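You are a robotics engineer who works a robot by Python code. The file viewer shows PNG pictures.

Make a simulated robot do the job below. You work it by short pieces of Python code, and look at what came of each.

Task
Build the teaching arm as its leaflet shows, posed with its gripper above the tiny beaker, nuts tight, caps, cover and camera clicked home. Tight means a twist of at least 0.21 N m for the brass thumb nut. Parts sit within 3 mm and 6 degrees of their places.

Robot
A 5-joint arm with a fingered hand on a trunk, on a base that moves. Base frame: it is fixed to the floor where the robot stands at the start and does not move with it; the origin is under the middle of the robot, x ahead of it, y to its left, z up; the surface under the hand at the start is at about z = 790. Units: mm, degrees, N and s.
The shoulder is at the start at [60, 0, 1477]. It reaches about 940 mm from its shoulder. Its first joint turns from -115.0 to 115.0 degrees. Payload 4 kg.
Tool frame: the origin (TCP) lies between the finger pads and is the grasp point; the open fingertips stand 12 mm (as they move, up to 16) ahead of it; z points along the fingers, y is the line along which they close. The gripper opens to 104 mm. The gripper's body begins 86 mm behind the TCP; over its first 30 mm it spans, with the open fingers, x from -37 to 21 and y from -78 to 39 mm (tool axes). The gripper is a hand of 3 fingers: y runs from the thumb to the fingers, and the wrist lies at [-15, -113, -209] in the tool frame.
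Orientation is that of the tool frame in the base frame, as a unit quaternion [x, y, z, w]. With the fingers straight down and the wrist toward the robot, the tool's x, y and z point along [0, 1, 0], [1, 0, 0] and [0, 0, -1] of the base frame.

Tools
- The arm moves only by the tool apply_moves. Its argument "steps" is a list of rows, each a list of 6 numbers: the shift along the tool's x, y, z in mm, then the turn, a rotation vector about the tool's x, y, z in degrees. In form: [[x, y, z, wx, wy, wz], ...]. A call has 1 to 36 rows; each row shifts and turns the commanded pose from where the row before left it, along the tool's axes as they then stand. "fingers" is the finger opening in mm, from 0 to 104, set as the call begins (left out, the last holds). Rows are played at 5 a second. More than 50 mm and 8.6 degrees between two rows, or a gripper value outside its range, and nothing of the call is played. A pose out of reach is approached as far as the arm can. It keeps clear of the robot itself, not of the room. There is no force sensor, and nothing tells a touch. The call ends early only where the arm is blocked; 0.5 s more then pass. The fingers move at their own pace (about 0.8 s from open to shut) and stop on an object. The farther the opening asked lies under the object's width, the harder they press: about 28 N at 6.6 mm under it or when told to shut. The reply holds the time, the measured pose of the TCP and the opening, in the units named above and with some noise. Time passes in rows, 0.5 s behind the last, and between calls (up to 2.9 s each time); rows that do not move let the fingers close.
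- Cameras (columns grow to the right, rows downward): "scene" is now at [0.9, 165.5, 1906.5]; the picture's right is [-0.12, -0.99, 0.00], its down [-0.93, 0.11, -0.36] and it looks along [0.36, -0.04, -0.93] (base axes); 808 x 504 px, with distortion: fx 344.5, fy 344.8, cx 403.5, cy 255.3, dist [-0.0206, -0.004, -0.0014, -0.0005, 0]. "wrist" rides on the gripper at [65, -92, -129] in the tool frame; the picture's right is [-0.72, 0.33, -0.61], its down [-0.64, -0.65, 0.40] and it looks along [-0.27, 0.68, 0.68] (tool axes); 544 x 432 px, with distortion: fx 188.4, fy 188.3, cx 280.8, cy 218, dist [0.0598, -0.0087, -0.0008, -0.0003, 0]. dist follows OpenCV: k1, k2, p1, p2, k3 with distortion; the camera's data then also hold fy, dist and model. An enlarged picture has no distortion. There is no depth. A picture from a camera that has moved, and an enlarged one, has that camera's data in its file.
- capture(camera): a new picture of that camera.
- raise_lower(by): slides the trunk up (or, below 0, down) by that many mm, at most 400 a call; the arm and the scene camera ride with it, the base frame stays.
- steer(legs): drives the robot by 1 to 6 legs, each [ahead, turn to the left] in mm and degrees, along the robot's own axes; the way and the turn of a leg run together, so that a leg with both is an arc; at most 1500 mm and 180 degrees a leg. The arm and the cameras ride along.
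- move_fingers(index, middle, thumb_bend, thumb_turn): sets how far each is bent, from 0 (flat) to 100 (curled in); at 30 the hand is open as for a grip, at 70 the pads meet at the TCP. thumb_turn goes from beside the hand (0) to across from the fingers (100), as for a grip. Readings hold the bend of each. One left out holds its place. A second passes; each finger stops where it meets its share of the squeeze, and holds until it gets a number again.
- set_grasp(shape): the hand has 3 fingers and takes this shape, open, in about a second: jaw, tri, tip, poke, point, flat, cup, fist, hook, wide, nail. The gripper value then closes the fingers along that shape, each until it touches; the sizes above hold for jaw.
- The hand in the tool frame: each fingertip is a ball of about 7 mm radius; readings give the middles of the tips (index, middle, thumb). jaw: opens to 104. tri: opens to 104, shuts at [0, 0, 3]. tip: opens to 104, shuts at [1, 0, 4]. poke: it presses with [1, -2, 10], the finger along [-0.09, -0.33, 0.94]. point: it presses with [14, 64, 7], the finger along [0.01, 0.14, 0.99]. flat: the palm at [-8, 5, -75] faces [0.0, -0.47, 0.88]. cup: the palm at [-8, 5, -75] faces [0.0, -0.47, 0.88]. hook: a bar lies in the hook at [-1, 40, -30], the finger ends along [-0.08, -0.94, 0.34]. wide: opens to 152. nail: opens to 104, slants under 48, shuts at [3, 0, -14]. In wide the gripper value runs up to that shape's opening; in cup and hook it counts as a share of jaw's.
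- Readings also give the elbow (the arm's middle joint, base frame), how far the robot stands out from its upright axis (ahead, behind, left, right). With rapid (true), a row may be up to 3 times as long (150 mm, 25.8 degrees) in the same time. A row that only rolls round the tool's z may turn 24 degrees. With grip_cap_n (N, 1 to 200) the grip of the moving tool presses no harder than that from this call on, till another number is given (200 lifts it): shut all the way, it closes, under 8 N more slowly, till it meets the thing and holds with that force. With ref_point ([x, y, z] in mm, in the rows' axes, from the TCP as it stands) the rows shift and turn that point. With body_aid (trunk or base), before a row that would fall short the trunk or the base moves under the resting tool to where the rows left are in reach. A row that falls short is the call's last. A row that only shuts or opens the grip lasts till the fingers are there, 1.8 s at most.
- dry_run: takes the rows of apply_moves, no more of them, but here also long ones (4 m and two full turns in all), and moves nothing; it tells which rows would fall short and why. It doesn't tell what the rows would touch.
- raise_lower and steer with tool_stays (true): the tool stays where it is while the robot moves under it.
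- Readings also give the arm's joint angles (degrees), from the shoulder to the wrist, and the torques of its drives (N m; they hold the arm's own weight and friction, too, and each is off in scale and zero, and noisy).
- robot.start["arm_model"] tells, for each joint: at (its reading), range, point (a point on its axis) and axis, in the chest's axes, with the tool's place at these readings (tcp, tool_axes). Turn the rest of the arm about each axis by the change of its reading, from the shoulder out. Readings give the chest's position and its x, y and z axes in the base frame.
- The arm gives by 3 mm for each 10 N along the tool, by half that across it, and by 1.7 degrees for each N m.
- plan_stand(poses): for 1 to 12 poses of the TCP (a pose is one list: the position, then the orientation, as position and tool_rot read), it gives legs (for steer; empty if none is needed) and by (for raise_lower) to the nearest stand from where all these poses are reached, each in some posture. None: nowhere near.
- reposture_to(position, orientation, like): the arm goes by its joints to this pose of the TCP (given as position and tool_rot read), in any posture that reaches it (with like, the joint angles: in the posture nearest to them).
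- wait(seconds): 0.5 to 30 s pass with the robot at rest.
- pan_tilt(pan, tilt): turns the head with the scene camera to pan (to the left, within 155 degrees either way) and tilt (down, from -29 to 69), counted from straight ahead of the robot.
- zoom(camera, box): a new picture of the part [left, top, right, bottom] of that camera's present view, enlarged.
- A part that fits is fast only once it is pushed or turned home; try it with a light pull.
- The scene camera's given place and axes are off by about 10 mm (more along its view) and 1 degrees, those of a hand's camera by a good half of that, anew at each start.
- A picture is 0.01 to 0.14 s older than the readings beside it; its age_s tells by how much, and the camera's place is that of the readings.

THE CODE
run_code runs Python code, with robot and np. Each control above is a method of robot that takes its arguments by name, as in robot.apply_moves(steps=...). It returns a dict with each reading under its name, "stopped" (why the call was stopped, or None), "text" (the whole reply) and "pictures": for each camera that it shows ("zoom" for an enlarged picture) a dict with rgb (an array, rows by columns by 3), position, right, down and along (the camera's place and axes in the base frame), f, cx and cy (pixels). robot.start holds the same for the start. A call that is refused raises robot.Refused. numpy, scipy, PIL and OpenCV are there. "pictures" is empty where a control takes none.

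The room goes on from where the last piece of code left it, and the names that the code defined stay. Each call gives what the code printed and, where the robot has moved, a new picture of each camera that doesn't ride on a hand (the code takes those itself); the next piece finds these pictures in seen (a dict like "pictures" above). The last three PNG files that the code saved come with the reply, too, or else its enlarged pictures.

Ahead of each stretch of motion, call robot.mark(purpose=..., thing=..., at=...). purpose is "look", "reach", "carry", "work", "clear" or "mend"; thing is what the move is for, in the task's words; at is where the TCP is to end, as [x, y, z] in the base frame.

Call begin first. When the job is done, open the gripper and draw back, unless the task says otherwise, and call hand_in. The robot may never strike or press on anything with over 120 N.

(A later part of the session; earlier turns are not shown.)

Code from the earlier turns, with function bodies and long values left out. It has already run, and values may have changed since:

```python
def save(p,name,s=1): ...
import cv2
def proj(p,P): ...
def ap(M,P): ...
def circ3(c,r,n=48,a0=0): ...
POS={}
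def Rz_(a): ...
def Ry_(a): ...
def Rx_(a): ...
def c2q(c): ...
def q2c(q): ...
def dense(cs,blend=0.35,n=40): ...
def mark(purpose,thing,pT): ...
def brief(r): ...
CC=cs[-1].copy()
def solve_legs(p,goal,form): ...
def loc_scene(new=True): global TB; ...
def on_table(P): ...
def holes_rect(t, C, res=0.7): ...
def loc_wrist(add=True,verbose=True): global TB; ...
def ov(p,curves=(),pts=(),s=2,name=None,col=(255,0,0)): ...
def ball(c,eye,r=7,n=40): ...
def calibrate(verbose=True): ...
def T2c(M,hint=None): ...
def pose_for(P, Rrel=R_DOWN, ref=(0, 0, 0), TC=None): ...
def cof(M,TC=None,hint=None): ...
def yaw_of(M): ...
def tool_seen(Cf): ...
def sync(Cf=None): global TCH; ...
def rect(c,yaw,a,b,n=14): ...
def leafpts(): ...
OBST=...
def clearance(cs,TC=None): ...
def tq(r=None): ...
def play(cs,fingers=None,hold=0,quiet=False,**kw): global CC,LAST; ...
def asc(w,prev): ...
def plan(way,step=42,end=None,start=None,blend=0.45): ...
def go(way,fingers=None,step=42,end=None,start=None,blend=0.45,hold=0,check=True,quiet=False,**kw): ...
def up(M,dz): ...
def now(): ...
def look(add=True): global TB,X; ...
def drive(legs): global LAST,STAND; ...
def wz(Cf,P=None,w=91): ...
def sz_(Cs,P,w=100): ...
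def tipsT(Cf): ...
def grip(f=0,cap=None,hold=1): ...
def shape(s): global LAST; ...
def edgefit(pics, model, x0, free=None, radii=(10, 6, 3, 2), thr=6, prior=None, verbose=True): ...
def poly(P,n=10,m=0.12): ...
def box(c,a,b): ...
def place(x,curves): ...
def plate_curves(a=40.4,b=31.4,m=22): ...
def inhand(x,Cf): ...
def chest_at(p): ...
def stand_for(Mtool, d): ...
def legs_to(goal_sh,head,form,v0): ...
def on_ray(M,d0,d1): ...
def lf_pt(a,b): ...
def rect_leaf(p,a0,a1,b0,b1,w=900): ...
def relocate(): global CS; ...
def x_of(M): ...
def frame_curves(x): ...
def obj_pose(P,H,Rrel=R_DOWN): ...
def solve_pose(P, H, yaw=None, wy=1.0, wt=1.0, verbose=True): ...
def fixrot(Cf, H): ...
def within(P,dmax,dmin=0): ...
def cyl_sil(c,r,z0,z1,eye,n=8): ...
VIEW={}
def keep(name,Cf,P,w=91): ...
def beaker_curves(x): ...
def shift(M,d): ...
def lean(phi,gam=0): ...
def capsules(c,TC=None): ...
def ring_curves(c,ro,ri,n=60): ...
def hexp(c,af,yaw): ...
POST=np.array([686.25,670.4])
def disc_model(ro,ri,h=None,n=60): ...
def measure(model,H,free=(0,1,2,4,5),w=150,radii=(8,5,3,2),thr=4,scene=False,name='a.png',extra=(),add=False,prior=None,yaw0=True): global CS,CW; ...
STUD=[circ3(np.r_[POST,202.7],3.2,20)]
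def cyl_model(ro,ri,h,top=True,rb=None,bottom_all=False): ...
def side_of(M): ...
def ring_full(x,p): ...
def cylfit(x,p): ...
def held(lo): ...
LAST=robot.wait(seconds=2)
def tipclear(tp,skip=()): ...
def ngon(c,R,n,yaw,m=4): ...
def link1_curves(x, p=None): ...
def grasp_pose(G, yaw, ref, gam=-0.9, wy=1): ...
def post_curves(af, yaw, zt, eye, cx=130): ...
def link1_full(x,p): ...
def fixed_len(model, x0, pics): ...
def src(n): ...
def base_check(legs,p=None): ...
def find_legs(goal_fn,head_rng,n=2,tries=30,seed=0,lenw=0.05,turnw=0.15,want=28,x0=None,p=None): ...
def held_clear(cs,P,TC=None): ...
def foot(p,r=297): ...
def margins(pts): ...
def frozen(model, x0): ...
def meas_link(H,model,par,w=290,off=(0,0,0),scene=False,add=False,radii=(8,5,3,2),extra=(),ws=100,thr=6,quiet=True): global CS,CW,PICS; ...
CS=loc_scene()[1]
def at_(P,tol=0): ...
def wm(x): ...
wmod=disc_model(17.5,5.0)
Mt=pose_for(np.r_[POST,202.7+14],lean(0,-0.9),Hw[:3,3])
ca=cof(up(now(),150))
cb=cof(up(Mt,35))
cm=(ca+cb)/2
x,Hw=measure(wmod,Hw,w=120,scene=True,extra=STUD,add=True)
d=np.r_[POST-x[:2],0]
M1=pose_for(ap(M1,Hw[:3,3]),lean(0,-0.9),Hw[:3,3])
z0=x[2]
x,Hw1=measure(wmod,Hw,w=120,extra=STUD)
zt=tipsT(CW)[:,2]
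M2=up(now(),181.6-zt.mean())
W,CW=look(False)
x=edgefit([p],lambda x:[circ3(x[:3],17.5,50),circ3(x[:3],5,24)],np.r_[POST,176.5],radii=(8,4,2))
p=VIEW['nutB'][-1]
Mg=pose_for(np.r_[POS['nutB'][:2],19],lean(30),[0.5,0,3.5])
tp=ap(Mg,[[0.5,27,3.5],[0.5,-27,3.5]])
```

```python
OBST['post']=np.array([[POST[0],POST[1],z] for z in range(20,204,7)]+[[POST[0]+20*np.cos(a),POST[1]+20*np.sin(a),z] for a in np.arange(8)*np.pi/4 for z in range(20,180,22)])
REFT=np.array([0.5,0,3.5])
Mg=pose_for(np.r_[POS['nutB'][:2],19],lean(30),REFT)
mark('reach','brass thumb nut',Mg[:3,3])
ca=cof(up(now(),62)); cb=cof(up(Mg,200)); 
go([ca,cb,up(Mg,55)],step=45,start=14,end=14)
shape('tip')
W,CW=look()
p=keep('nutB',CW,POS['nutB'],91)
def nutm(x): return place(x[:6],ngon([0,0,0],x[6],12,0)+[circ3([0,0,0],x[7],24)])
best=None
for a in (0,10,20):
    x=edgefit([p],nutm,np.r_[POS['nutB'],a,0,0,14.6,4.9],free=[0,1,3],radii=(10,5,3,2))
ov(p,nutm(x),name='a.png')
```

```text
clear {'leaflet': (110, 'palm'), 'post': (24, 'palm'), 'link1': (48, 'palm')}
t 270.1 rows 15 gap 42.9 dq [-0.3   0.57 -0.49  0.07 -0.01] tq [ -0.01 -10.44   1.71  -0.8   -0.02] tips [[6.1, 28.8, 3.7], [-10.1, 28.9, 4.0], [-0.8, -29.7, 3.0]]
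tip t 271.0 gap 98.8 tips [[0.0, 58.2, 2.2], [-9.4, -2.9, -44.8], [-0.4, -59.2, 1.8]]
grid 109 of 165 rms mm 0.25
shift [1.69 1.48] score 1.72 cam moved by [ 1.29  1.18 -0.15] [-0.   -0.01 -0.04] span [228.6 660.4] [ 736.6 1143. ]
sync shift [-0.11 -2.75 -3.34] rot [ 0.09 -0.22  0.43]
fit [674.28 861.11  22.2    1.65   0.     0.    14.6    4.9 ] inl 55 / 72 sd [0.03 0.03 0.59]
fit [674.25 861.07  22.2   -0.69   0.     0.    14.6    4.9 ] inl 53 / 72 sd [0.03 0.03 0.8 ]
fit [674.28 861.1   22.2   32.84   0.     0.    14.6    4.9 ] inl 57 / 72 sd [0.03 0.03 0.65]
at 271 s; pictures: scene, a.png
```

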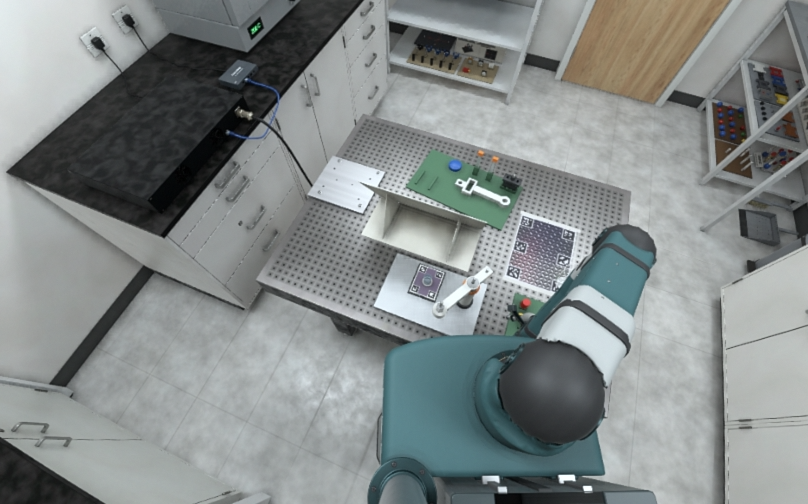

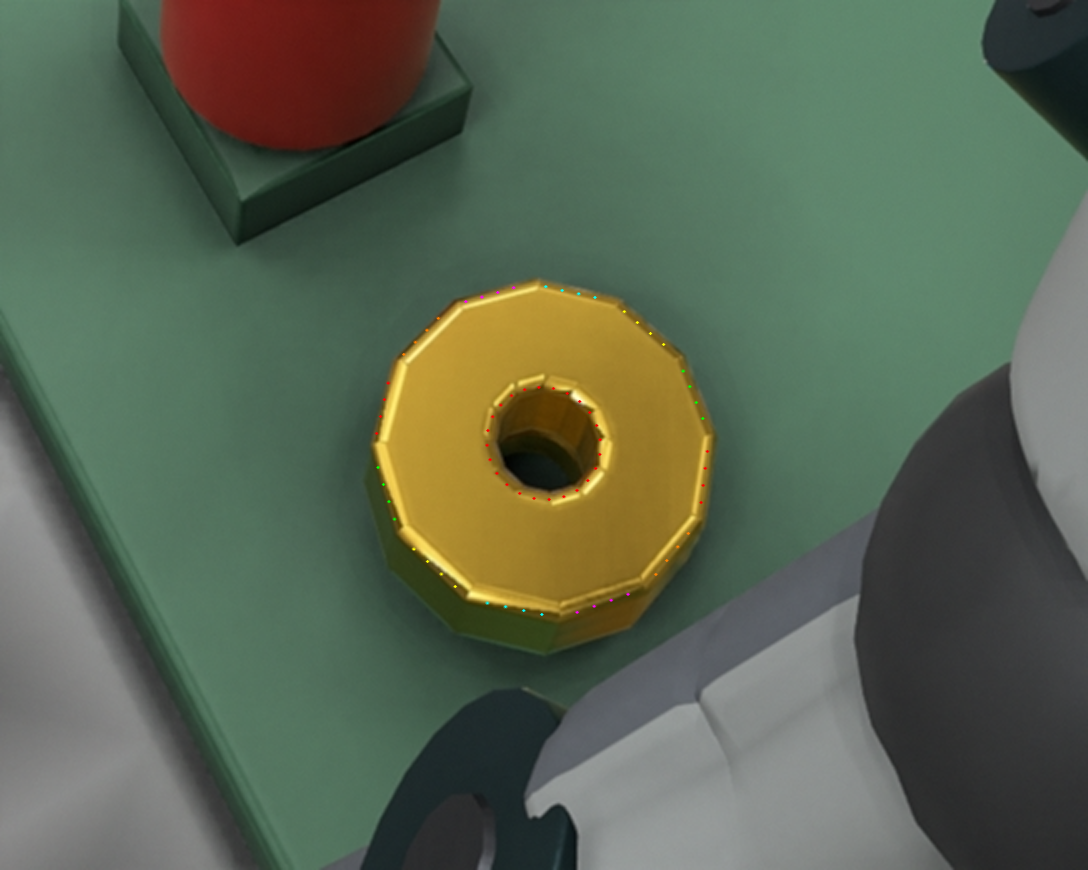

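```python
POS['nutB']=x[:3].copy(); NY=2.0
Mg=grasp_pose(np.r_[POS['nutB'][:2],18.9],137,np.array([0.3,-0.5,3.3]),gam=-0.9); PHI=20
tp=ap(Mg,[[0.5,26,3.5],[0.5,-26,3.5]]); tipclear(tp,skip=('nutB',))
mark('reach','brass thumb nut',Mg[:3,3])
go([up(Mg,22)],fingers=39,step=14,end=8,hold=1)
W,CW=look(False); tp=tipsT(CW); print(tp,(tp[0]+tp[2])/2)
p=wz(CW,POS['nutB'],120); ov(p,nutm(x),name='a.png')
```

```text
lean 18.9
tip [655. 879.  19.] cam 18.9
tip [693. 844.  18.] peg2 21.5
clear {'post': (83, 'cam'), 'link1': (88, 'cam')}
t 272.3 rows 4 gap 41.3 dq [-0.46  0.25 -0.09  0.29  0.1 ] tq [ -0.03 -10.93   1.49  -0.82   0.13] tips [[0.4, 25.8, 4.6], [-8.8, -3.7, -47.7], [-0.1, -29.2, 2.5]]
grid 91 of 96 rms mm 0.30
shift [0.13 0.89] score 1.98 cam moved by [0.5  0.79 0.34] [ 0.03 -0.02  0.02] span [279.4 660.4] [ 736.6 1143. ]
sync shift [-0.05 -4.41 -3.04] rot [-0.12 -0.39  0.49]
[[654.72 876.93  40.25]
 [694.02 875.5   86.55]
 [696.05 840.6   41.56]] [675.38 858.77  40.9 ]
at 272 s; pictures: scene, a.png
```

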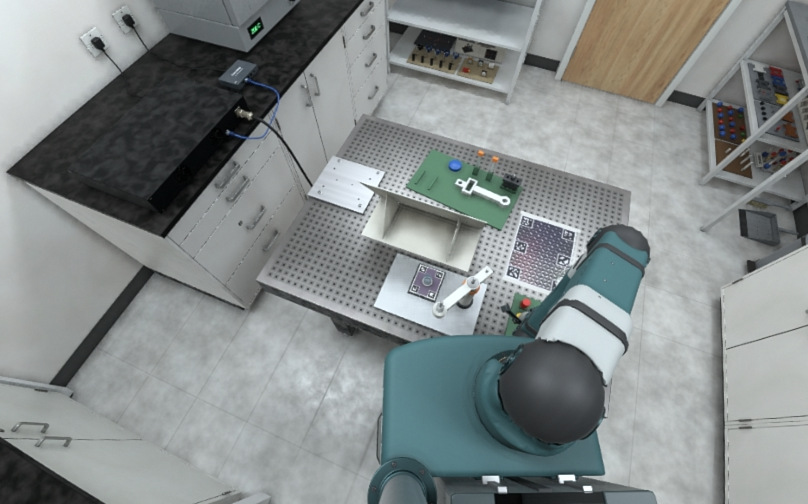

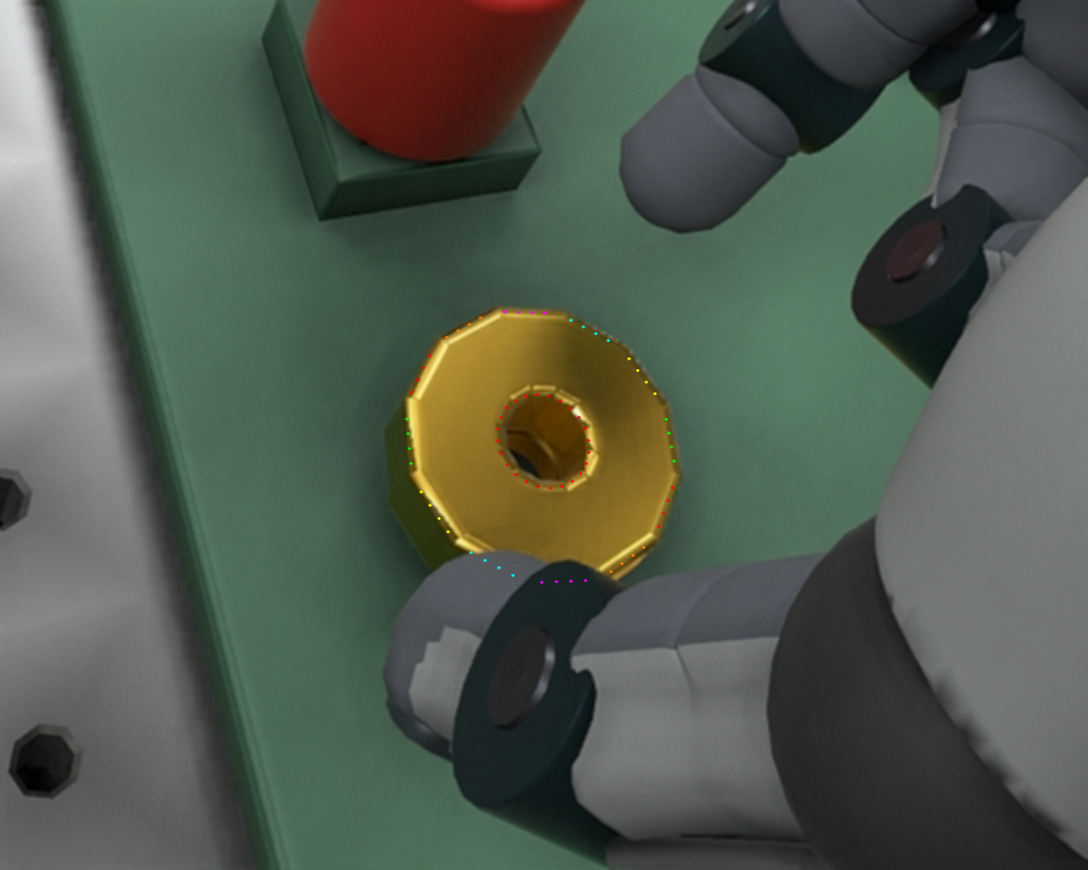

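```python
REFT=np.array([0.15,-1.3,3.5])
Mg=grasp_pose(np.r_[POS['nutB'][:2],18.7],136.5,REFT,gam=-0.9)
go([Mg],step=12,end=4)
grip(10,cap=14,hold=4)
W,CW=look(False); tp=tipsT(CW); print(tp)
Hn=inhand(np.r_[POS['nutB'],NY,0,0],CW); print(x_of(Hn))
mark('carry','brass thumb nut',np.r_[POST,190])
go([up(now(),18)],step=9,end=6,start=5,hold=1); held(15)
nmod=lambda x: nutm(np.r_[x[:6],14.6,4.9])
x,Hn1=measure(nmod,Hn,free=range(6),w=120); print(x_of(Hn1))
```

```text
lean 19.1
clear {'post': (81, 'cam'), 'link1': (86, 'cam')}
t 273.4 rows 3 gap 39.5 dq [-0.54 -0.    0.23  0.3   0.01] tq [  0.49 -10.53   1.25  -0.78   0.02] tips [[0.4, 25.8, 4.6], [-8.7, -4.3, -47.2], [-0.1, -27.5, 2.7]]
t 275.0 rows 4 gap 22.1 dq [-0.44 -0.    0.13  0.3   0.01] tq [ -0.41 -10.68   1.12  -0.88   0.06] tips [[0.1, 18.6, 4.4], [-8.6, -3.8, -55.8], [-0.7, -18.3, 3.1]]
grid 74 of 77 rms mm 0.30
shift [-0.53  1.1 ] score 1.97 cam moved by [-0.64  1.56  0.11] [-0.08 -0.03  0.02] span [330.2 660.4] [ 736.6 1092.2]
sync shift [ 0.38 -4.18 -2.08] rot [-0.08 -0.53  0.52]
[[659.93 874.7   18.96]
 [695.47 879.36  72.96]
 [687.73 850.4   19.64]]
[  1.36  -1.15   1.24  43.53 -12.87 166.16]
clear {'post': (82, 'cam'), 'link1': (86, 'cam')}
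t 276.2 rows 4 gap 22.1 dq [-0.44  0.04  0.18 -0.09  0.21] tq [ -0.73 -10.85   0.78  -0.9    0.15] tips [[0.1, 18.6, 4.4], [-8.9, -3.2, -59.4], [-0.7, -18.3, 3.1]]
grid 96 of 104 rms mm 0.27
shift [-1.51  0.  ] score 1.91 cam moved by [-0.7   0.26  1.56] [-0.08 -0.13  0.04] span [279.4 660.4] [ 736.6 1143. ]
sync shift [ 0.36 -4.12 -1.57] rot [-0.08 -0.27  0.41]
fit [673.02 862.46  39.53   3.97   2.54  -4.17] inl 51 / 72 sd [0.13 0.22 0.38 0.97 0.4  0.46]
[  0.79   0.56   2.32  40.81 -14.81 161.13]
at 276 s; pictures: scene, a.png
```

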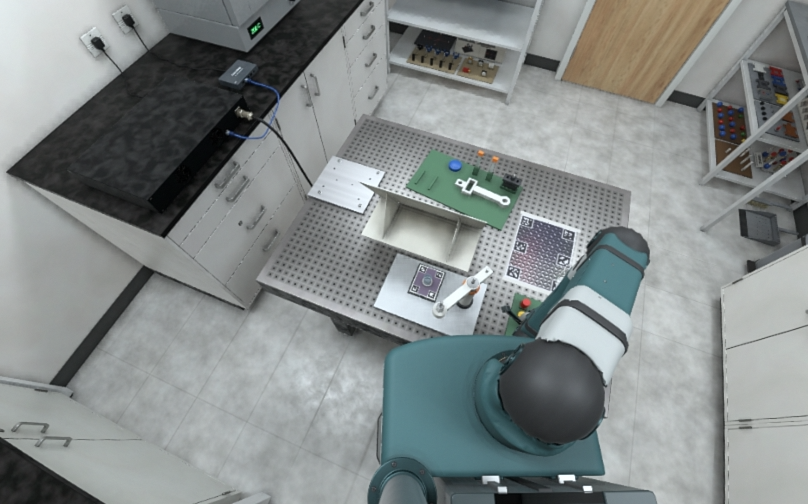

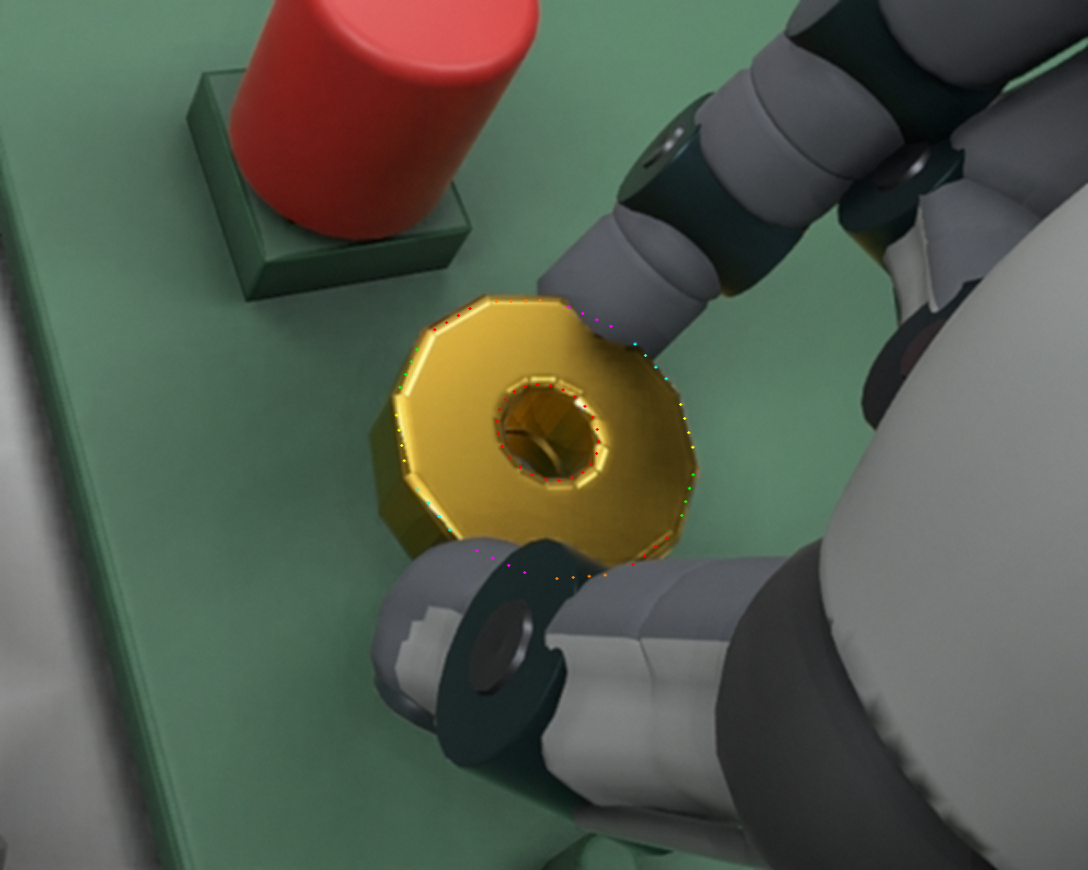

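```python
def nut_full(x,p):
    R=Rz_(x[3])@Rx_(x[4])@Ry_(x[5]); eye=R.T@(np.array(p['position'])-x[:3]); Ro,Rt,ri,h=x[6:10]
    a=np.arange(12)*np.pi/6; V=np.c_[np.cos(a),np.sin(a),0*a]; cv=[]
    vis=[np.dot((V[i]+V[(i+1)%12])/2,eye-Ro*V[i])>0 for i in range(12)]; t=np.linspace(.15,.85,5)[:,None]
    for i in range(12):
        e=V[i]+(V[(i+1)%12]-V[i])*t
        if vis[i]: cv.append(Ro*e+[0,0,-h]); cv.append(Rt*e)
        else: cv.append((Ro-0.25)*e+[0,0,-0.25])
        if vis[i]!=vis[i-1]: cv.append(Ro*V[i]+np.outer(np.linspace(-h+1.5,-1.5,6),[0,0,1]))
    cv+=ngon([0,0,0],ri,12,0,2)
    return place(x[:6],cv)
def fitf(pics,model,x0,free,radii=(6,4,2),thr=5,verbose=True):
    x=edgefit(pics,frozen(model,np.array(x0,float)),x0,free=free,radii=radii,thr=thr,verbose=False)
    return edgefit(pics,frozen(model,x.copy()),x,free=free,radii=(2,),thr=thr,verbose=verbose)
NP=np.array([15.0,14.1,5.4,13.6])
p0=VIEW['nutB'][-1]; x0=np.r_[POS['nutB'],2,0,0,NP]
x=edgefit([p0],nut_full,x0,free=[0,1,6,7,8,9],radii=(4,2),thr=5); ov(p0,nut_full(x,p0),name='b.png'); NP=x[6:]
x=fitf([p0],nut_full,x,range(6))
p=wz(CW,ap(tool_seen(CW),Hn[:3,3]),110)
x=fitf([p],nut_full,np.r_[x_of(tool_seen(CW)@Hn1),NP],range(6)); ov(p,nut_full(x,p),name='a.png'); print(x_of(inhand(x,CW)))
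```

```text
Traceback (most recent call last):
  File "code129", line 18, in <module>
    x=edgefit([p0],nut_full,x0,free=[0,1,6,7,8,9],radii=(4,2),thr=5); ov(p0,nut_full(x,p0),name='b.png'); NP=x[6:]
  File "code35", line 23, in edgefit
    sol=least_squares(f,x[free],loss='cauchy',f_scale=max(0.5,R/5)); x[free]=sol.x
  File "code35", line 20, in f
    for p,(E,N,ok) in zip(pics,data): out.append((((proj(p,np.vstack(mod(xx,p)))-E)*N).sum(1))[ok])
                                                    ~~~~~~~~~~~~~~~~~~~~~~~~~~~~^~
ValueError: operands could not be broadcast together with shapes (126,2) (121,2)
at 276 s; pictures: none, as the robot has not moved
```

```python
XREF=None
def eye_of(x,p):
    x=x if XREF is None else XREF
    R=Rz_(x[3])@Rx_(x[4])@Ry_(x[5]); return R.T@(np.array(p['position'])-x[:3])
def nut_full(x,p):
    eye=eye_of(x,p); Ro,Rt,ri,h=x[6:10]
    a=np.arange(12)*np.pi/6; V=np.c_[np.cos(a),np.sin(a),0*a]; cv=[]
    vis=[np.dot((V[i]+V[(i+1)%12])/2,eye-15*V[i])>0 for i in range(12)]; t=np.linspace(.15,.85,5)[:,None]
    for i in range(12):
        e=V[i]+(V[(i+1)%12]-V[i])*t
        if vis[i]: cv.append(Ro*e+[0,0,-h]); cv.append(Rt*e)
        else: cv.append((Ro-0.25)*e+[0,0,-0.25])
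        if vis[i]!=vis[i-1]: cv.append(Ro*V[i]+np.outer(np.linspace(-12,-1.5,6),[0,0,1]))
    cv+=ngon([0,0,0],ri,12,0,2)
    return place(x[:6],cv)
def fitf(pics,model,x0,free,radii=(6,4,2),thr=5,verbose=True,prior=None):
    global XREF
    try:
        XREF=np.array(x0,float); x=edgefit(pics,model,x0,free=free,radii=radii,thr=thr,verbose=False,prior=prior)
        XREF=x.copy(); return edgefit(pics,model,x,free=free,radii=(2,),thr=thr,verbose=verbose,prior=prior)
    finally: XREF=None
NP=np.array([15.0,14.1,5.4,13.6])
p0=VIEW['nutB'][-1]; x0=np.r_[POS['nutB'],2,0,0,NP]
x=fitf([p0],nut_full,x0,[0,1,6,7,8,9],radii=(4,2)); ov(p0,nut_full(x,p0),name='b.png'); NP=x[6:]
x=fitf([p0],nut_full,x,range(6))
p=wz(CW,ap(tool_seen(CW),Hn[:3,3]),110)
x=fitf([p],nut_full,np.r_[x_of(tool_seen(CW)@Hn1),NP],range(6)); ov(p,nut_full(x,p),name='a.png'); print(x_of(inhand(x,CW)))
```

```text
fit [674.25 861.22  22.2    2.     0.     0.    14.65  14.46   5.11  13.69] inl 82 / 121 sd [0.03 0.03 0.02 0.05 0.03 0.37]
fit [673.72 861.79  20.44   2.49   2.26  -0.28  14.65  14.46   5.11  13.69] inl 83 / 121 sd [0.09 0.1  0.3  0.61 0.38 0.26]
fit [673.44 861.84  40.71   3.53   4.08  -3.57  14.65  14.46   5.11  13.69] inl 60 / 121 sd [0.11 0.16 0.29 0.83 0.44 0.41]
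[  1.34  -0.15   1.25  40.84 -16.4  161.71]
at 276 s; pictures: b.png, a.png
```

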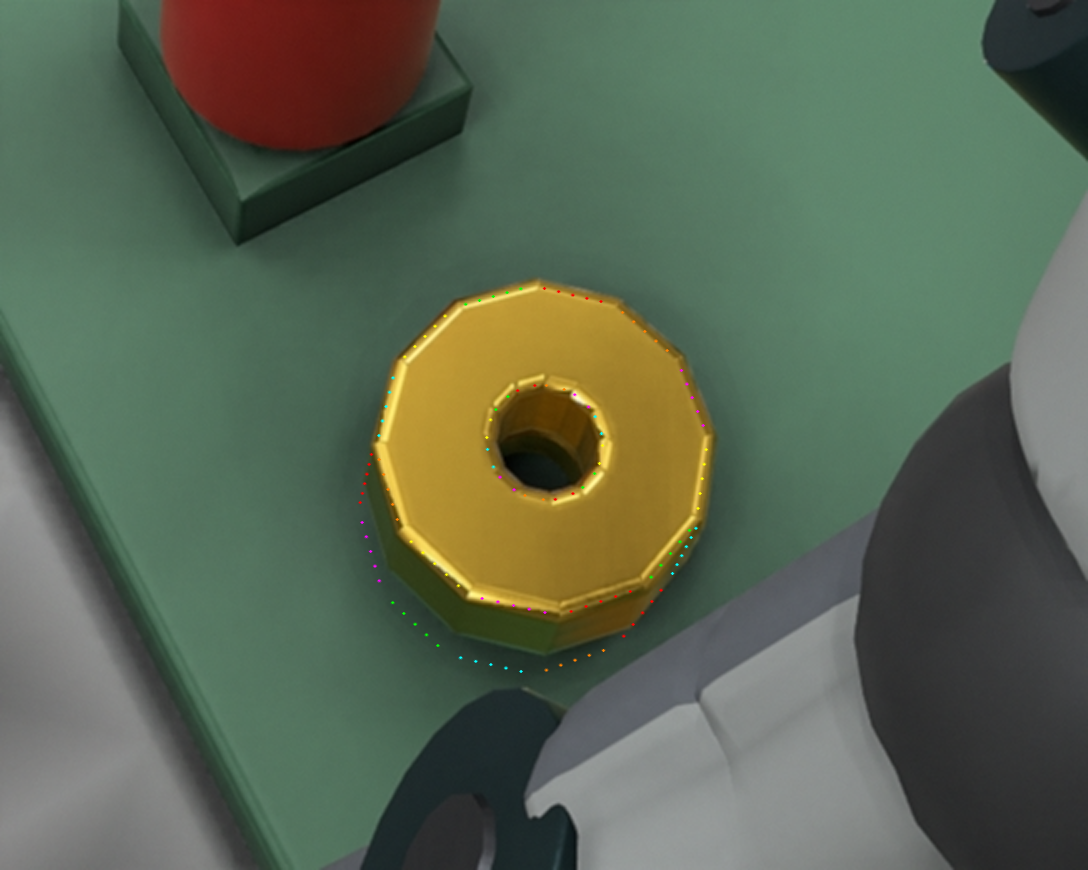

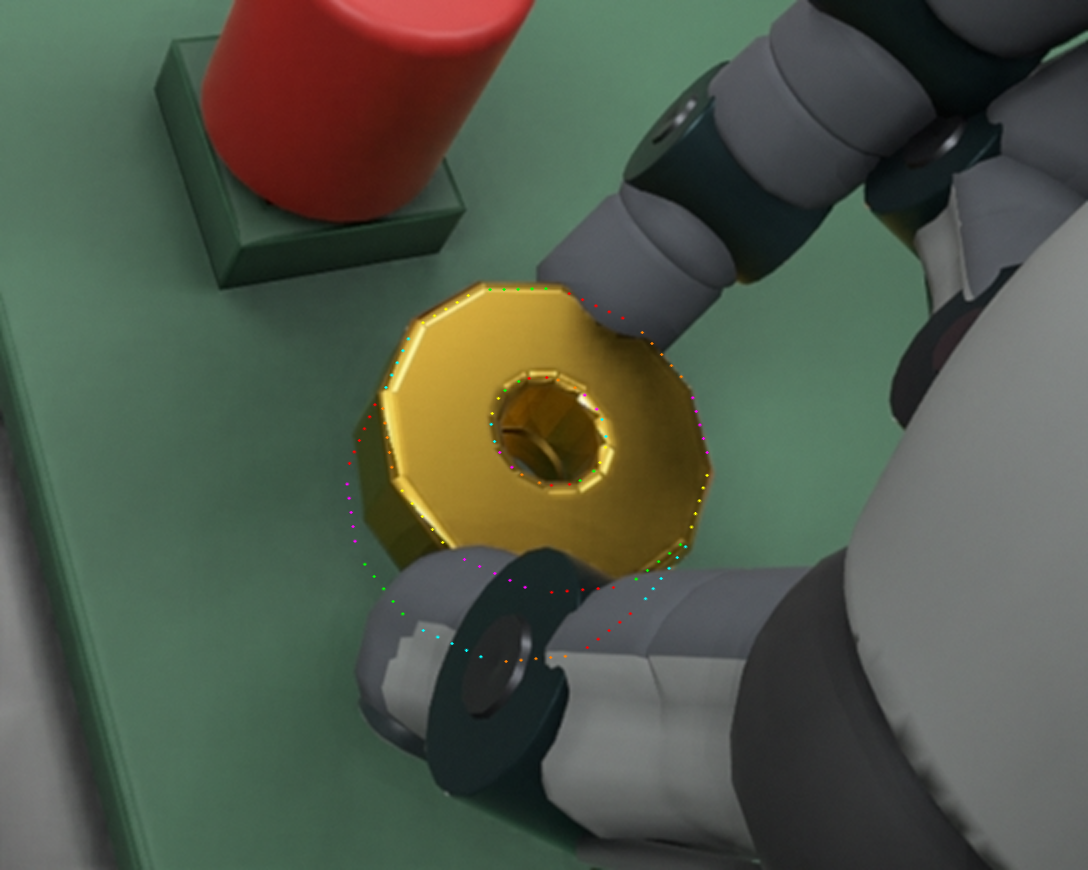

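```python
def nut_full(x,p):
    eye=eye_of(x,p); Ro,Rt,ri,h=x[6:10]
    a=np.arange(12)*np.pi/6; V=np.c_[np.cos(a),np.sin(a),0*a]; cv=[]
    vis=[np.dot((V[i]+V[(i+1)%12])/2,eye-15*V[i])>0 for i in range(12)]; t=np.linspace(.15,.85,5)[:,None]
    for i in range(12):
        e=V[i]+(V[(i+1)%12]-V[i])*t
        if vis[i]: cv.append(Ro*e+[0,0,-h]); cv.append(Rt*e)
        else: cv.append((Ro-0.1)*e+[0,0,-0.3])
        if vis[i]!=vis[i-1]: cv.append(Ro*V[i]+np.outer(np.linspace(-7.5,-1.5,5),[0,0,1]))
    cv+=ngon([0,0,0],ri,12,0,2)
    return place(x[:6],cv)
x0=np.r_[POS['nutB'],2,0,0,15.1,14.5,5.1,9]
x=fitf([p0],nut_full,x0,[0,1,6,7,8,9],radii=(4,2),thr=3); ov(p0,nut_full(x,p0),name='b.png'); NP=x[6:]
x=fitf([p0],nut_full,x,range(6),thr=3)
x=fitf([p],nut_full,np.r_[x_of(tool_seen(CW)@Hn1),NP],range(6),thr=3); ov(p,nut_full(x,p),name='a.png'); print(x_of(inhand(x,CW)))
```

```text
fit [674.27 861.23  22.2    2.     0.     0.    14.52  14.49   5.08   9.09] inl 92 / 119 sd [0.03 0.03 0.03 0.05 0.03 0.19]
fit [674.02 861.56  21.25   2.73   0.51   0.93  14.52  14.49   5.08   9.09] inl 100 / 124 sd [0.07 0.09 0.25 0.49 0.28 0.32]
fit [673.75 861.32  41.73   2.35   2.77  -4.2   14.52  14.49   5.08   9.09] inl 67 / 119 sd [0.08 0.12 0.23 0.64 0.29 0.33]
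[  1.83  -0.72   0.33  42.38 -15.43 161.43]
at 276 s; pictures: b.png, a.png
```

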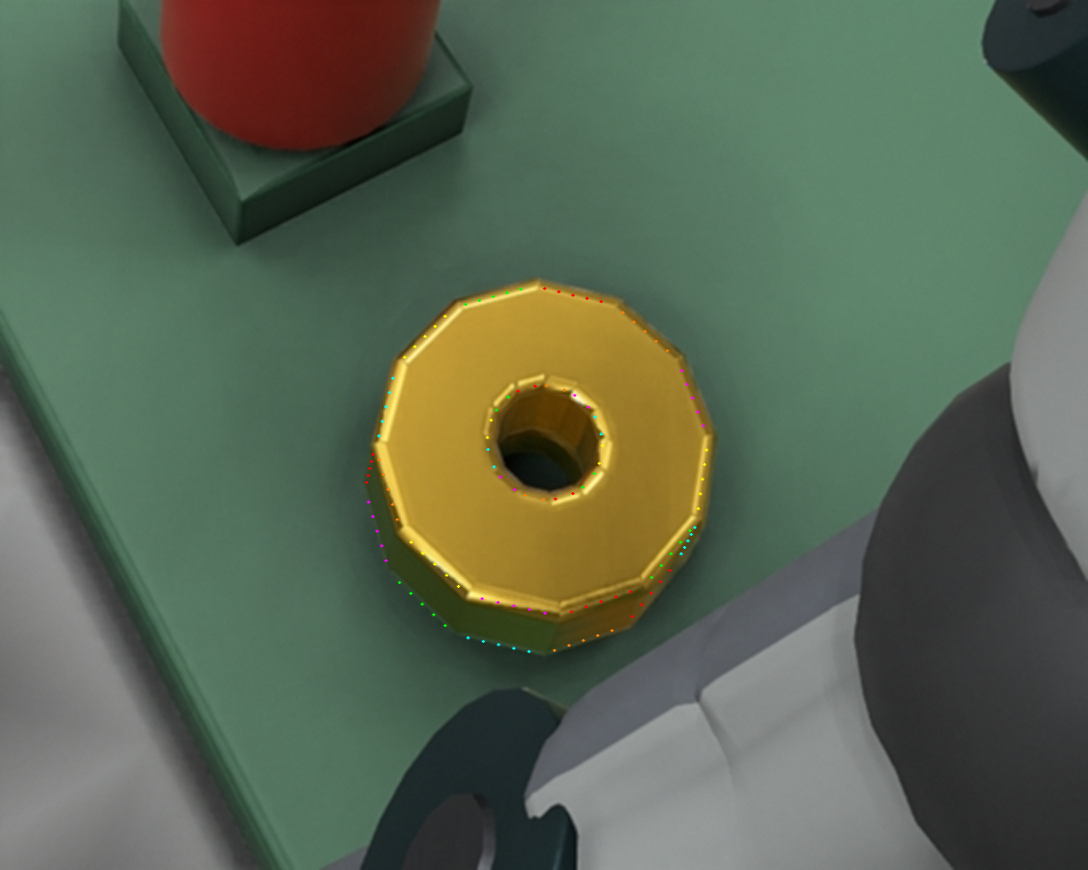

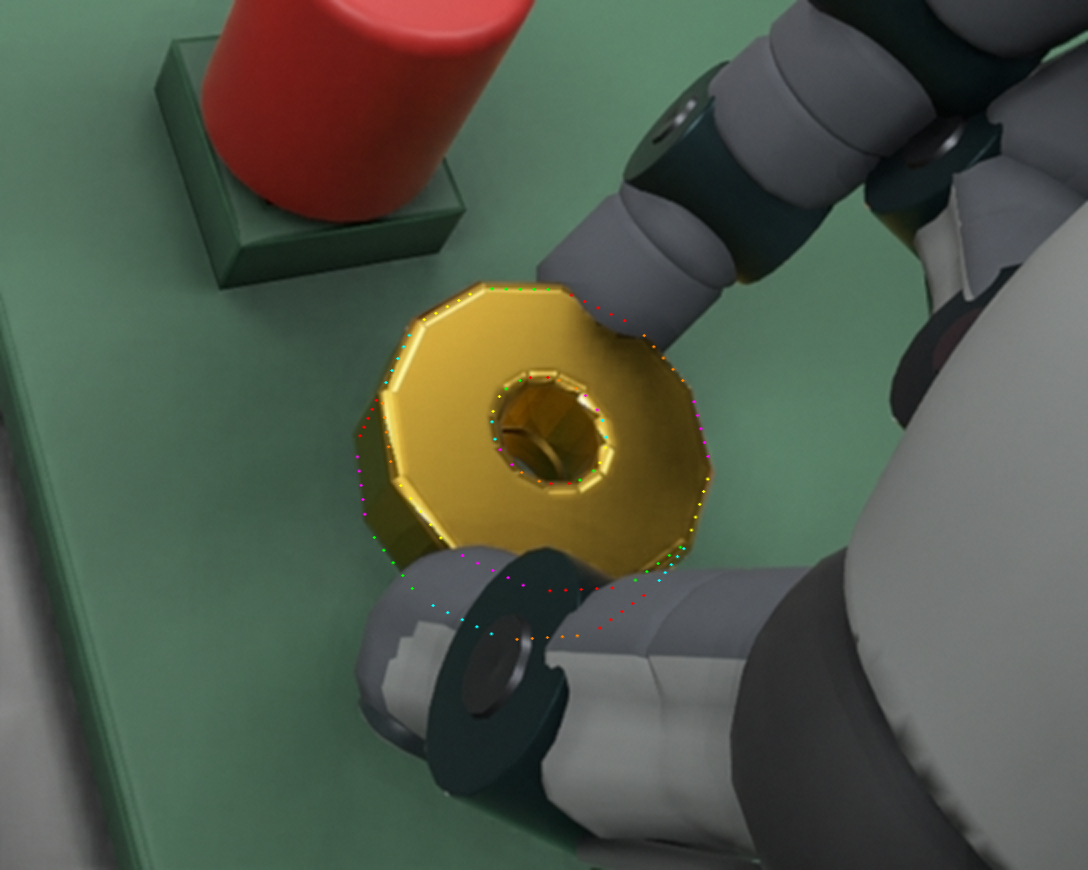

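```python
Hn=inhand(x,CW)
Mt=solve_pose(np.r_[POST,225],Hn); print(cof(Mt),c2q(cof(Mt)))
mark('carry','brass thumb nut',up(Mt,-25)[:3,3])
ca=cof(up(now(),205)); cb=cof(up(Mt,30))
go([ca,cb,Mt],step=34,start=12,end=8,hold=1); held(15)
def meas(H,model,par,free=range(6),w=110,add=False,extra=(),radii=(8,5,3,2),thr=3,scene=False,ws=60,prior=None):
    global CW,CS,PICS
    W,CW=look(add); x0=np.r_[x_of(tool_seen(CW)@H),par]; pics=[wz(CW,x0[:3],w)]
    if scene: CS=loc_scene()[1]; pics.append(sz_(CS,x0[:3],ws))
    x=fitf(pics,model,x0,free,radii=radii,thr=thr,prior=prior); ov(pics[0],model(x,pics[0])+list(extra),name='a.png')
    if scene: ov(pics[1],model(x,pics[1])+list(extra),s=1.5,name='b.png')
    PICS=pics; Hh=inhand(x,CW); print('in hand',x_of(Hh)); return x,Hh
x,Hn=meas(Hn,nut_full,NP,extra=STUD,scene=True)
```

```text
part [686.25 670.4  225.    27.17  -0.     0.  ] hand tilt [23.91 -1.67]
[ -11.99  206.57 -281.12  135.46   35.3 ] [ 11.99  75.21 132.38 -72.13  35.3 ]
clear {'post': (63, 'palm'), 'link1': (78, 'palm')}
t 279.2 rows 14 gap 22.4 dq [-0.59 -0.01  0.12 -0.07  0.4 ] tq [  0.37 -10.73   1.67  -0.84   0.04] tips [[0.1, 18.6, 4.4], [-8.9, -3.2, -59.4], [-0.7, -18.3, 3.1]]
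grid 114 of 178 rms mm 0.26
shift [ 1.13 -1.11] score 1.41 cam moved by [ 1.15  0.6  -0.63] [-0.19  0.06  0.08] span [ 76.2 304.8] [787.4 965.2]
sync shift [ 0.81 -4.24 -1.39] rot [-0.25  0.    0.4 ]
grid 707 of 1283 rms mm 0.20
shift [-0.15  0.11] score 1.14 {'near': (49, 0), 'far': (14, 0), 'right': (24, 0), 'left': (18, 0)}
fit [687.34 669.83 226.74  29.7   -2.5   -0.29  14.52  14.49   5.08   9.09] inl 125 / 248 sd [0.08 0.03 0.14 0.45 0.18 0.27]
in hand [  2.51  -1.03  -0.96  41.06 -12.59 160.66]
at 279 s; pictures: scene, a.png, b.png
```

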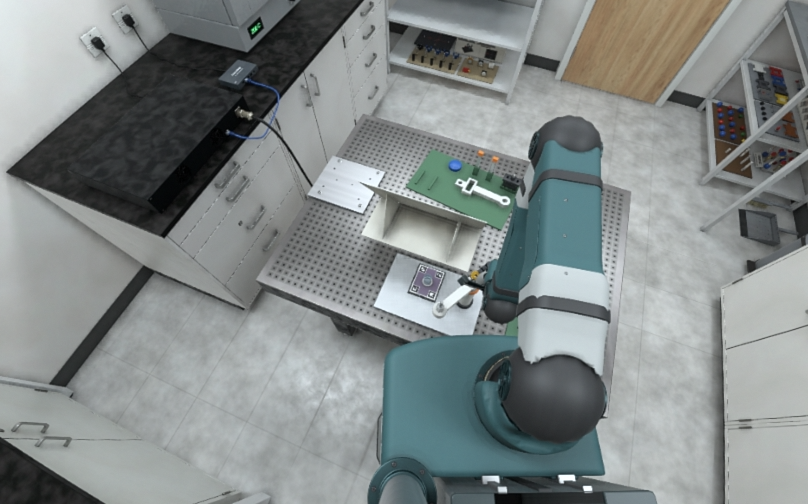

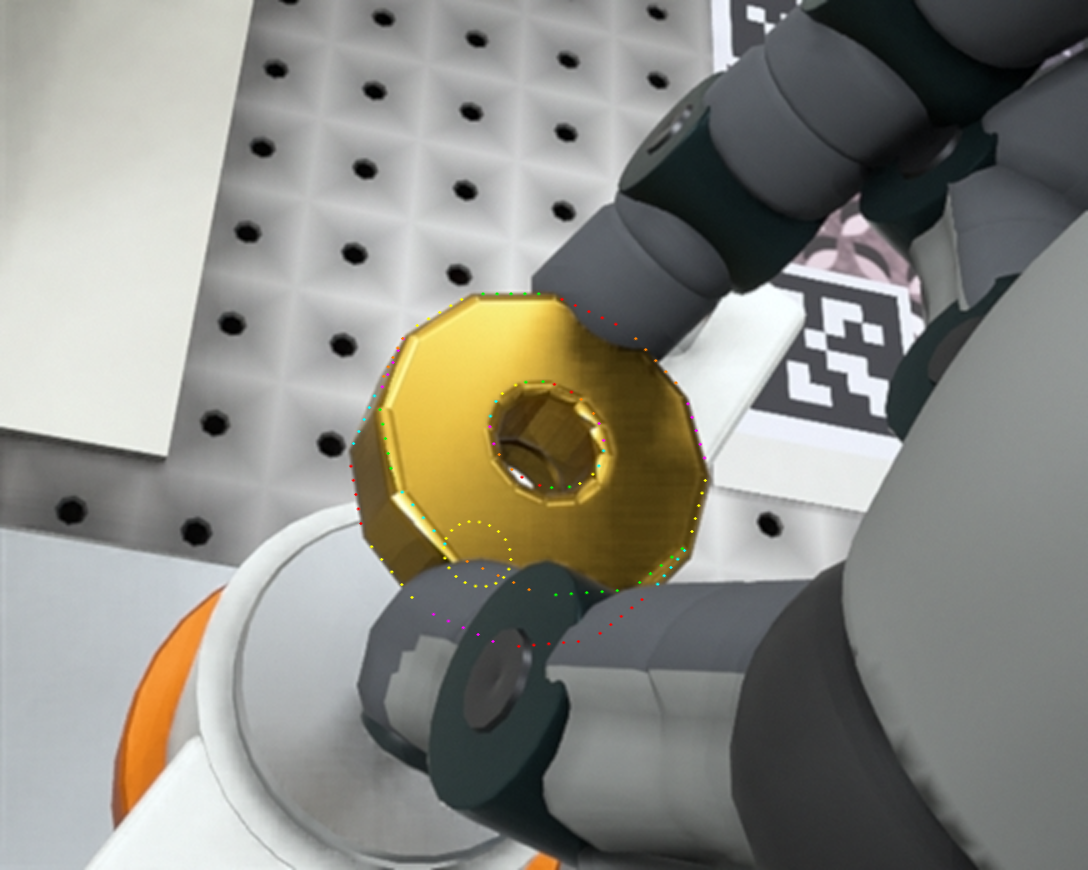

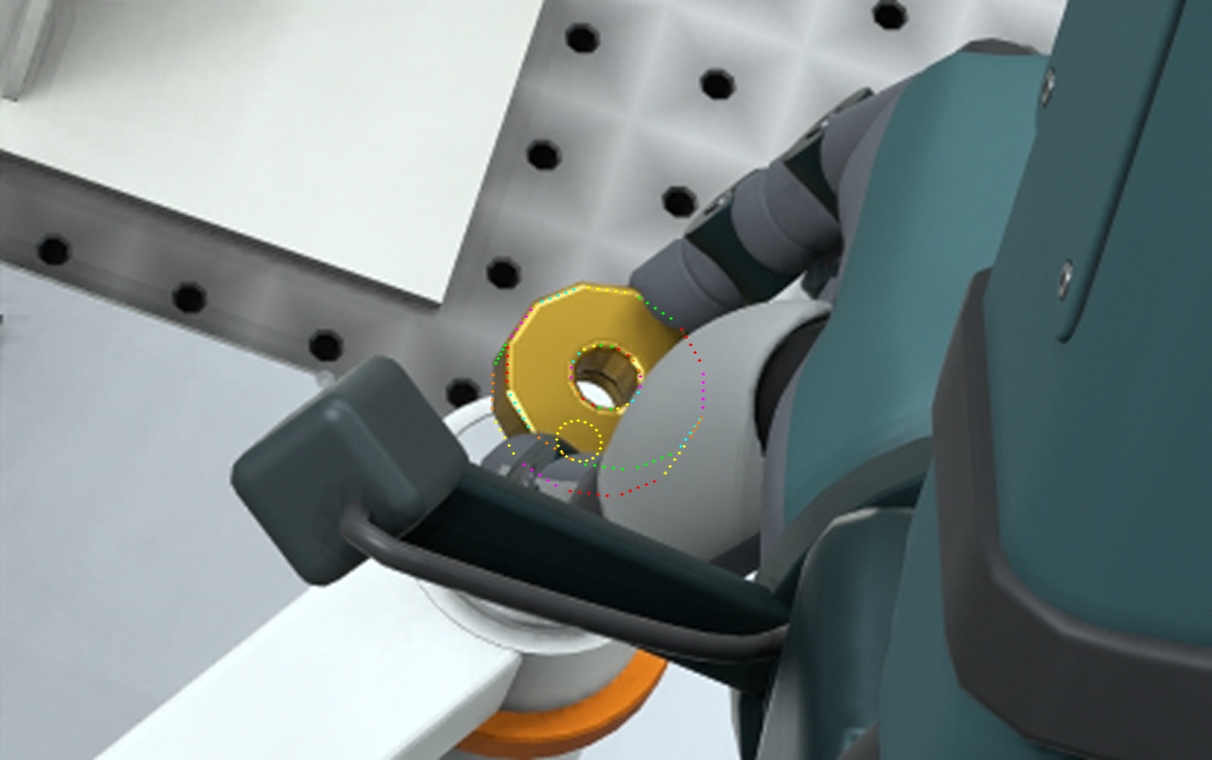

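```python
def tipmask(p,Cf,r=8.5):
    Mt=tool_seen(Cf); tp=np.array(LAST['fingertips']); m=np.zeros(p['rgb'].shape[:2],np.uint8); eye=np.array(p['position'])
    segs=[]
    for i,t in enumerate(tp):
        if t[2]<-25: continue
        if i==2: segs+=[(t,t+[0,-3,-16],r+1),(t+[0,-4,-16],t+[0,-18,-45],r+4),(t+[0,-18,-50],np.array([0,-52,-75.]),22)]
        else: segs+=[(t,t+[0,8,-15],r),(t+[0,8,-15],t+[0,22,-40],r+1)]
    for a,b,rr in segs:
        for s in np.linspace(0,1,10):
            c=ap(Mt,a+(b-a)*s); cv2.fillConvexPoly(m,proj(p,ball(c,eye,rr,20)).round().astype(np.int32),1)
    return m>0
for p in PICS: p['mask']=tipmask(p,CW)
im=PICS[0]['rgb'].copy(); im[PICS[0]['mask']]//=2; save(im,'c.png')
x0=x.copy(); x0[:3]+=[0,0,-1]
x=fitf(PICS,nut_full,x0,range(6),radii=(6,4,3),thr=3); ov(PICS[0],nut_full(x,PICS[0])+STUD,name='a.png'); ov(PICS[1],nut_full(x,PICS[1])+STUD,s=1.5,name='b.png')
print(fitf(PICS[:1],nut_full,x,range(6),radii=(3,),thr=3)[:6])
```

```text
fit [687.01 670.03 225.64  30.71  -1.31   3.19  14.52  14.49   5.08   9.09] inl 88 / 243 sd [0.13 0.04 0.22 0.55 0.32 0.49]
fit [686.49 670.32 224.42  32.07   0.05   5.76  14.52  14.49   5.08   9.09] inl 47 / 124 sd [0.22 0.09 0.37 0.78 0.34 0.75]
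[686.49 670.32 224.42  32.07   0.05   5.76]
at 279 s; pictures: c.png, a.png, b.png
```

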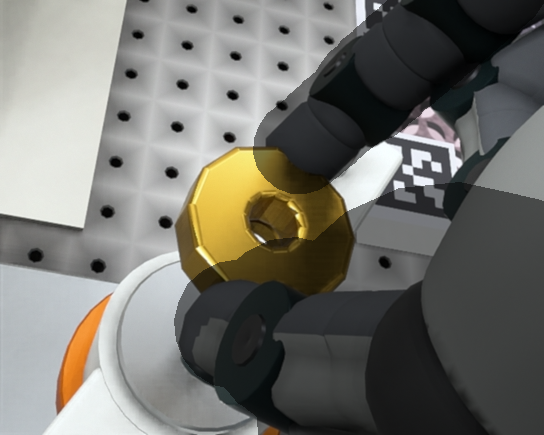

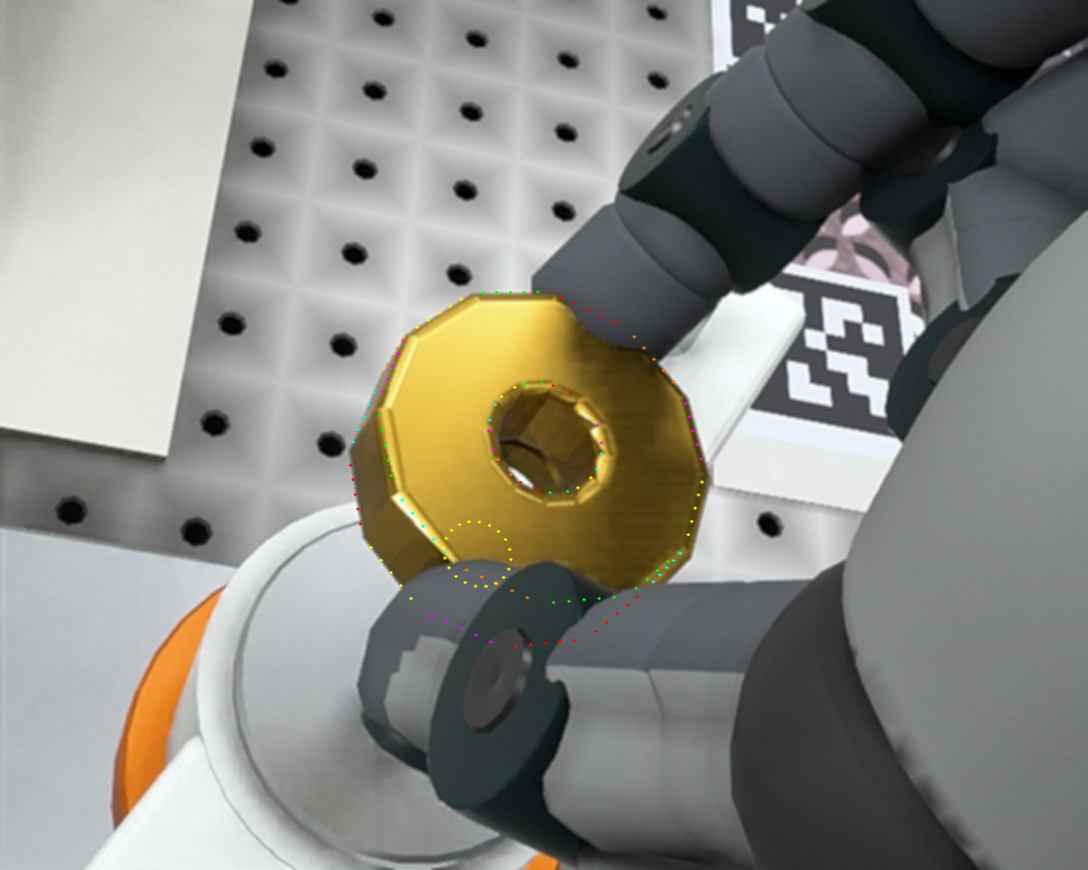

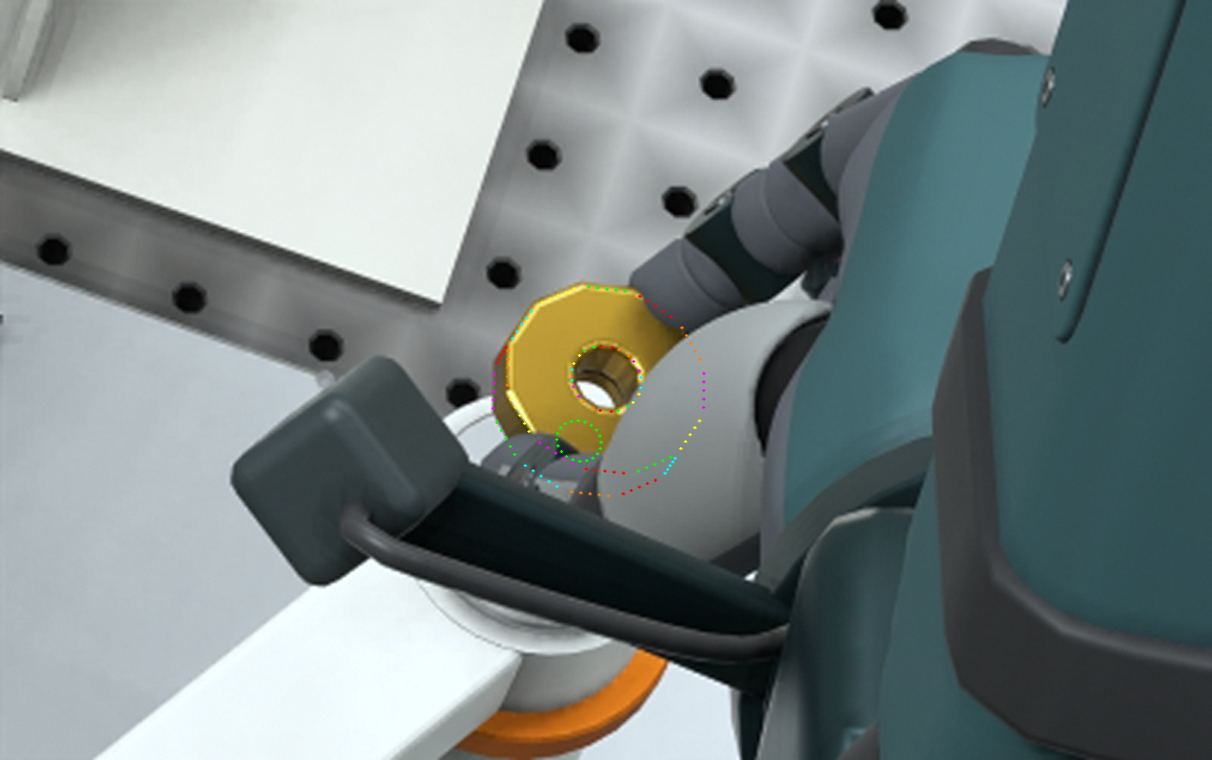

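```python
xe=np.r_[686.85,670.1,225.3]; d=np.r_[POST-xe[:2],0]
Hn=inhand(np.r_[xe,30.7,-1,2.5],CW)
M1=solve_pose(np.r_[POST,218],fixrot(CW,Hn)); M2=solve_pose(np.r_[POST,211.5],fixrot(CW,Hn))
go([M1,M2],step=5,end=3,hold=1,check=False); held(15)
def meas(H,model,par,free=range(6),w=110,add=False,extra=(),radii=(8,5,3,2),thr=3,scene=False,ws=60,prior=None,mask=True):
    global CW,CS,PICS
    W,CW=look(add); x0=np.r_[x_of(tool_seen(CW)@H),par]; pics=[wz(CW,x0[:3],w)]
    if scene: CS=loc_scene()[1]; pics.append(sz_(CS,x0[:3],ws))
    if mask:
        for p in pics: p['mask']=tipmask(p,CW)
    x=fitf(pics,model,x0,free,radii=radii,thr=thr,prior=prior); ov(pics[0],model(x,pics[0])+list(extra),name='a.png')
    if scene: ov(pics[1],model(x,pics[1])+list(extra),s=1.5,name='b.png')
    PICS=pics; Hh=inhand(x,CW); print('in hand',x_of(Hh)); return x,Hh
x,Hn1=meas(Hn,nut_full,NP,extra=STUD,scene=True); print(tipsT(CW))
```

```text
part [686.25 670.4  218.    32.75  -0.    -0.  ] hand tilt [21.38 -0.75]
part [686.25 670.4  211.5   32.75  -0.    -0.  ] hand tilt [21.38 -0.75]
t 280.3 rows 5 gap 22.4 dq [-0.59 -0.04  0.11 -0.06  0.63] tq [ -0.32 -10.82   1.83  -0.99   0.1 ] tips [[0.1, 18.6, 4.4], [-8.9, -3.2, -59.4], [-0.7, -18.3, 3.1]]
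grid 99 of 153 rms mm 0.28
shift [-2.15  0.6 ] score 1.33 cam moved by [0.01 1.4  0.23] [-0.1   0.12  0.07] span [127.  304.8] [787.4 965.2]
sync shift [ 0.8  -4.09 -1.65] rot [-0.4   0.    0.21]
grid 713 of 1277 rms mm 0.19
shift [-0.07  0.19] score 1.13 {'near': (50, 0), 'far': (14, 0), 'right': (24, 0), 'left': (20, 0)}
fit [685.92 670.64 211.14  33.28  -0.24   1.66  14.52  14.49   5.08   9.09] inl 82 / 248 sd [0.12 0.04 0.2  0.57 0.32 0.55]
in hand [  1.8   -0.51   0.31  38.91 -13.33 164.49]
[[667.52 675.95 206.92]
 [697.86 700.58 262.6 ]
 [703.35 667.   207.43]]
at 280 s; pictures: scene, a.png, b.png
```

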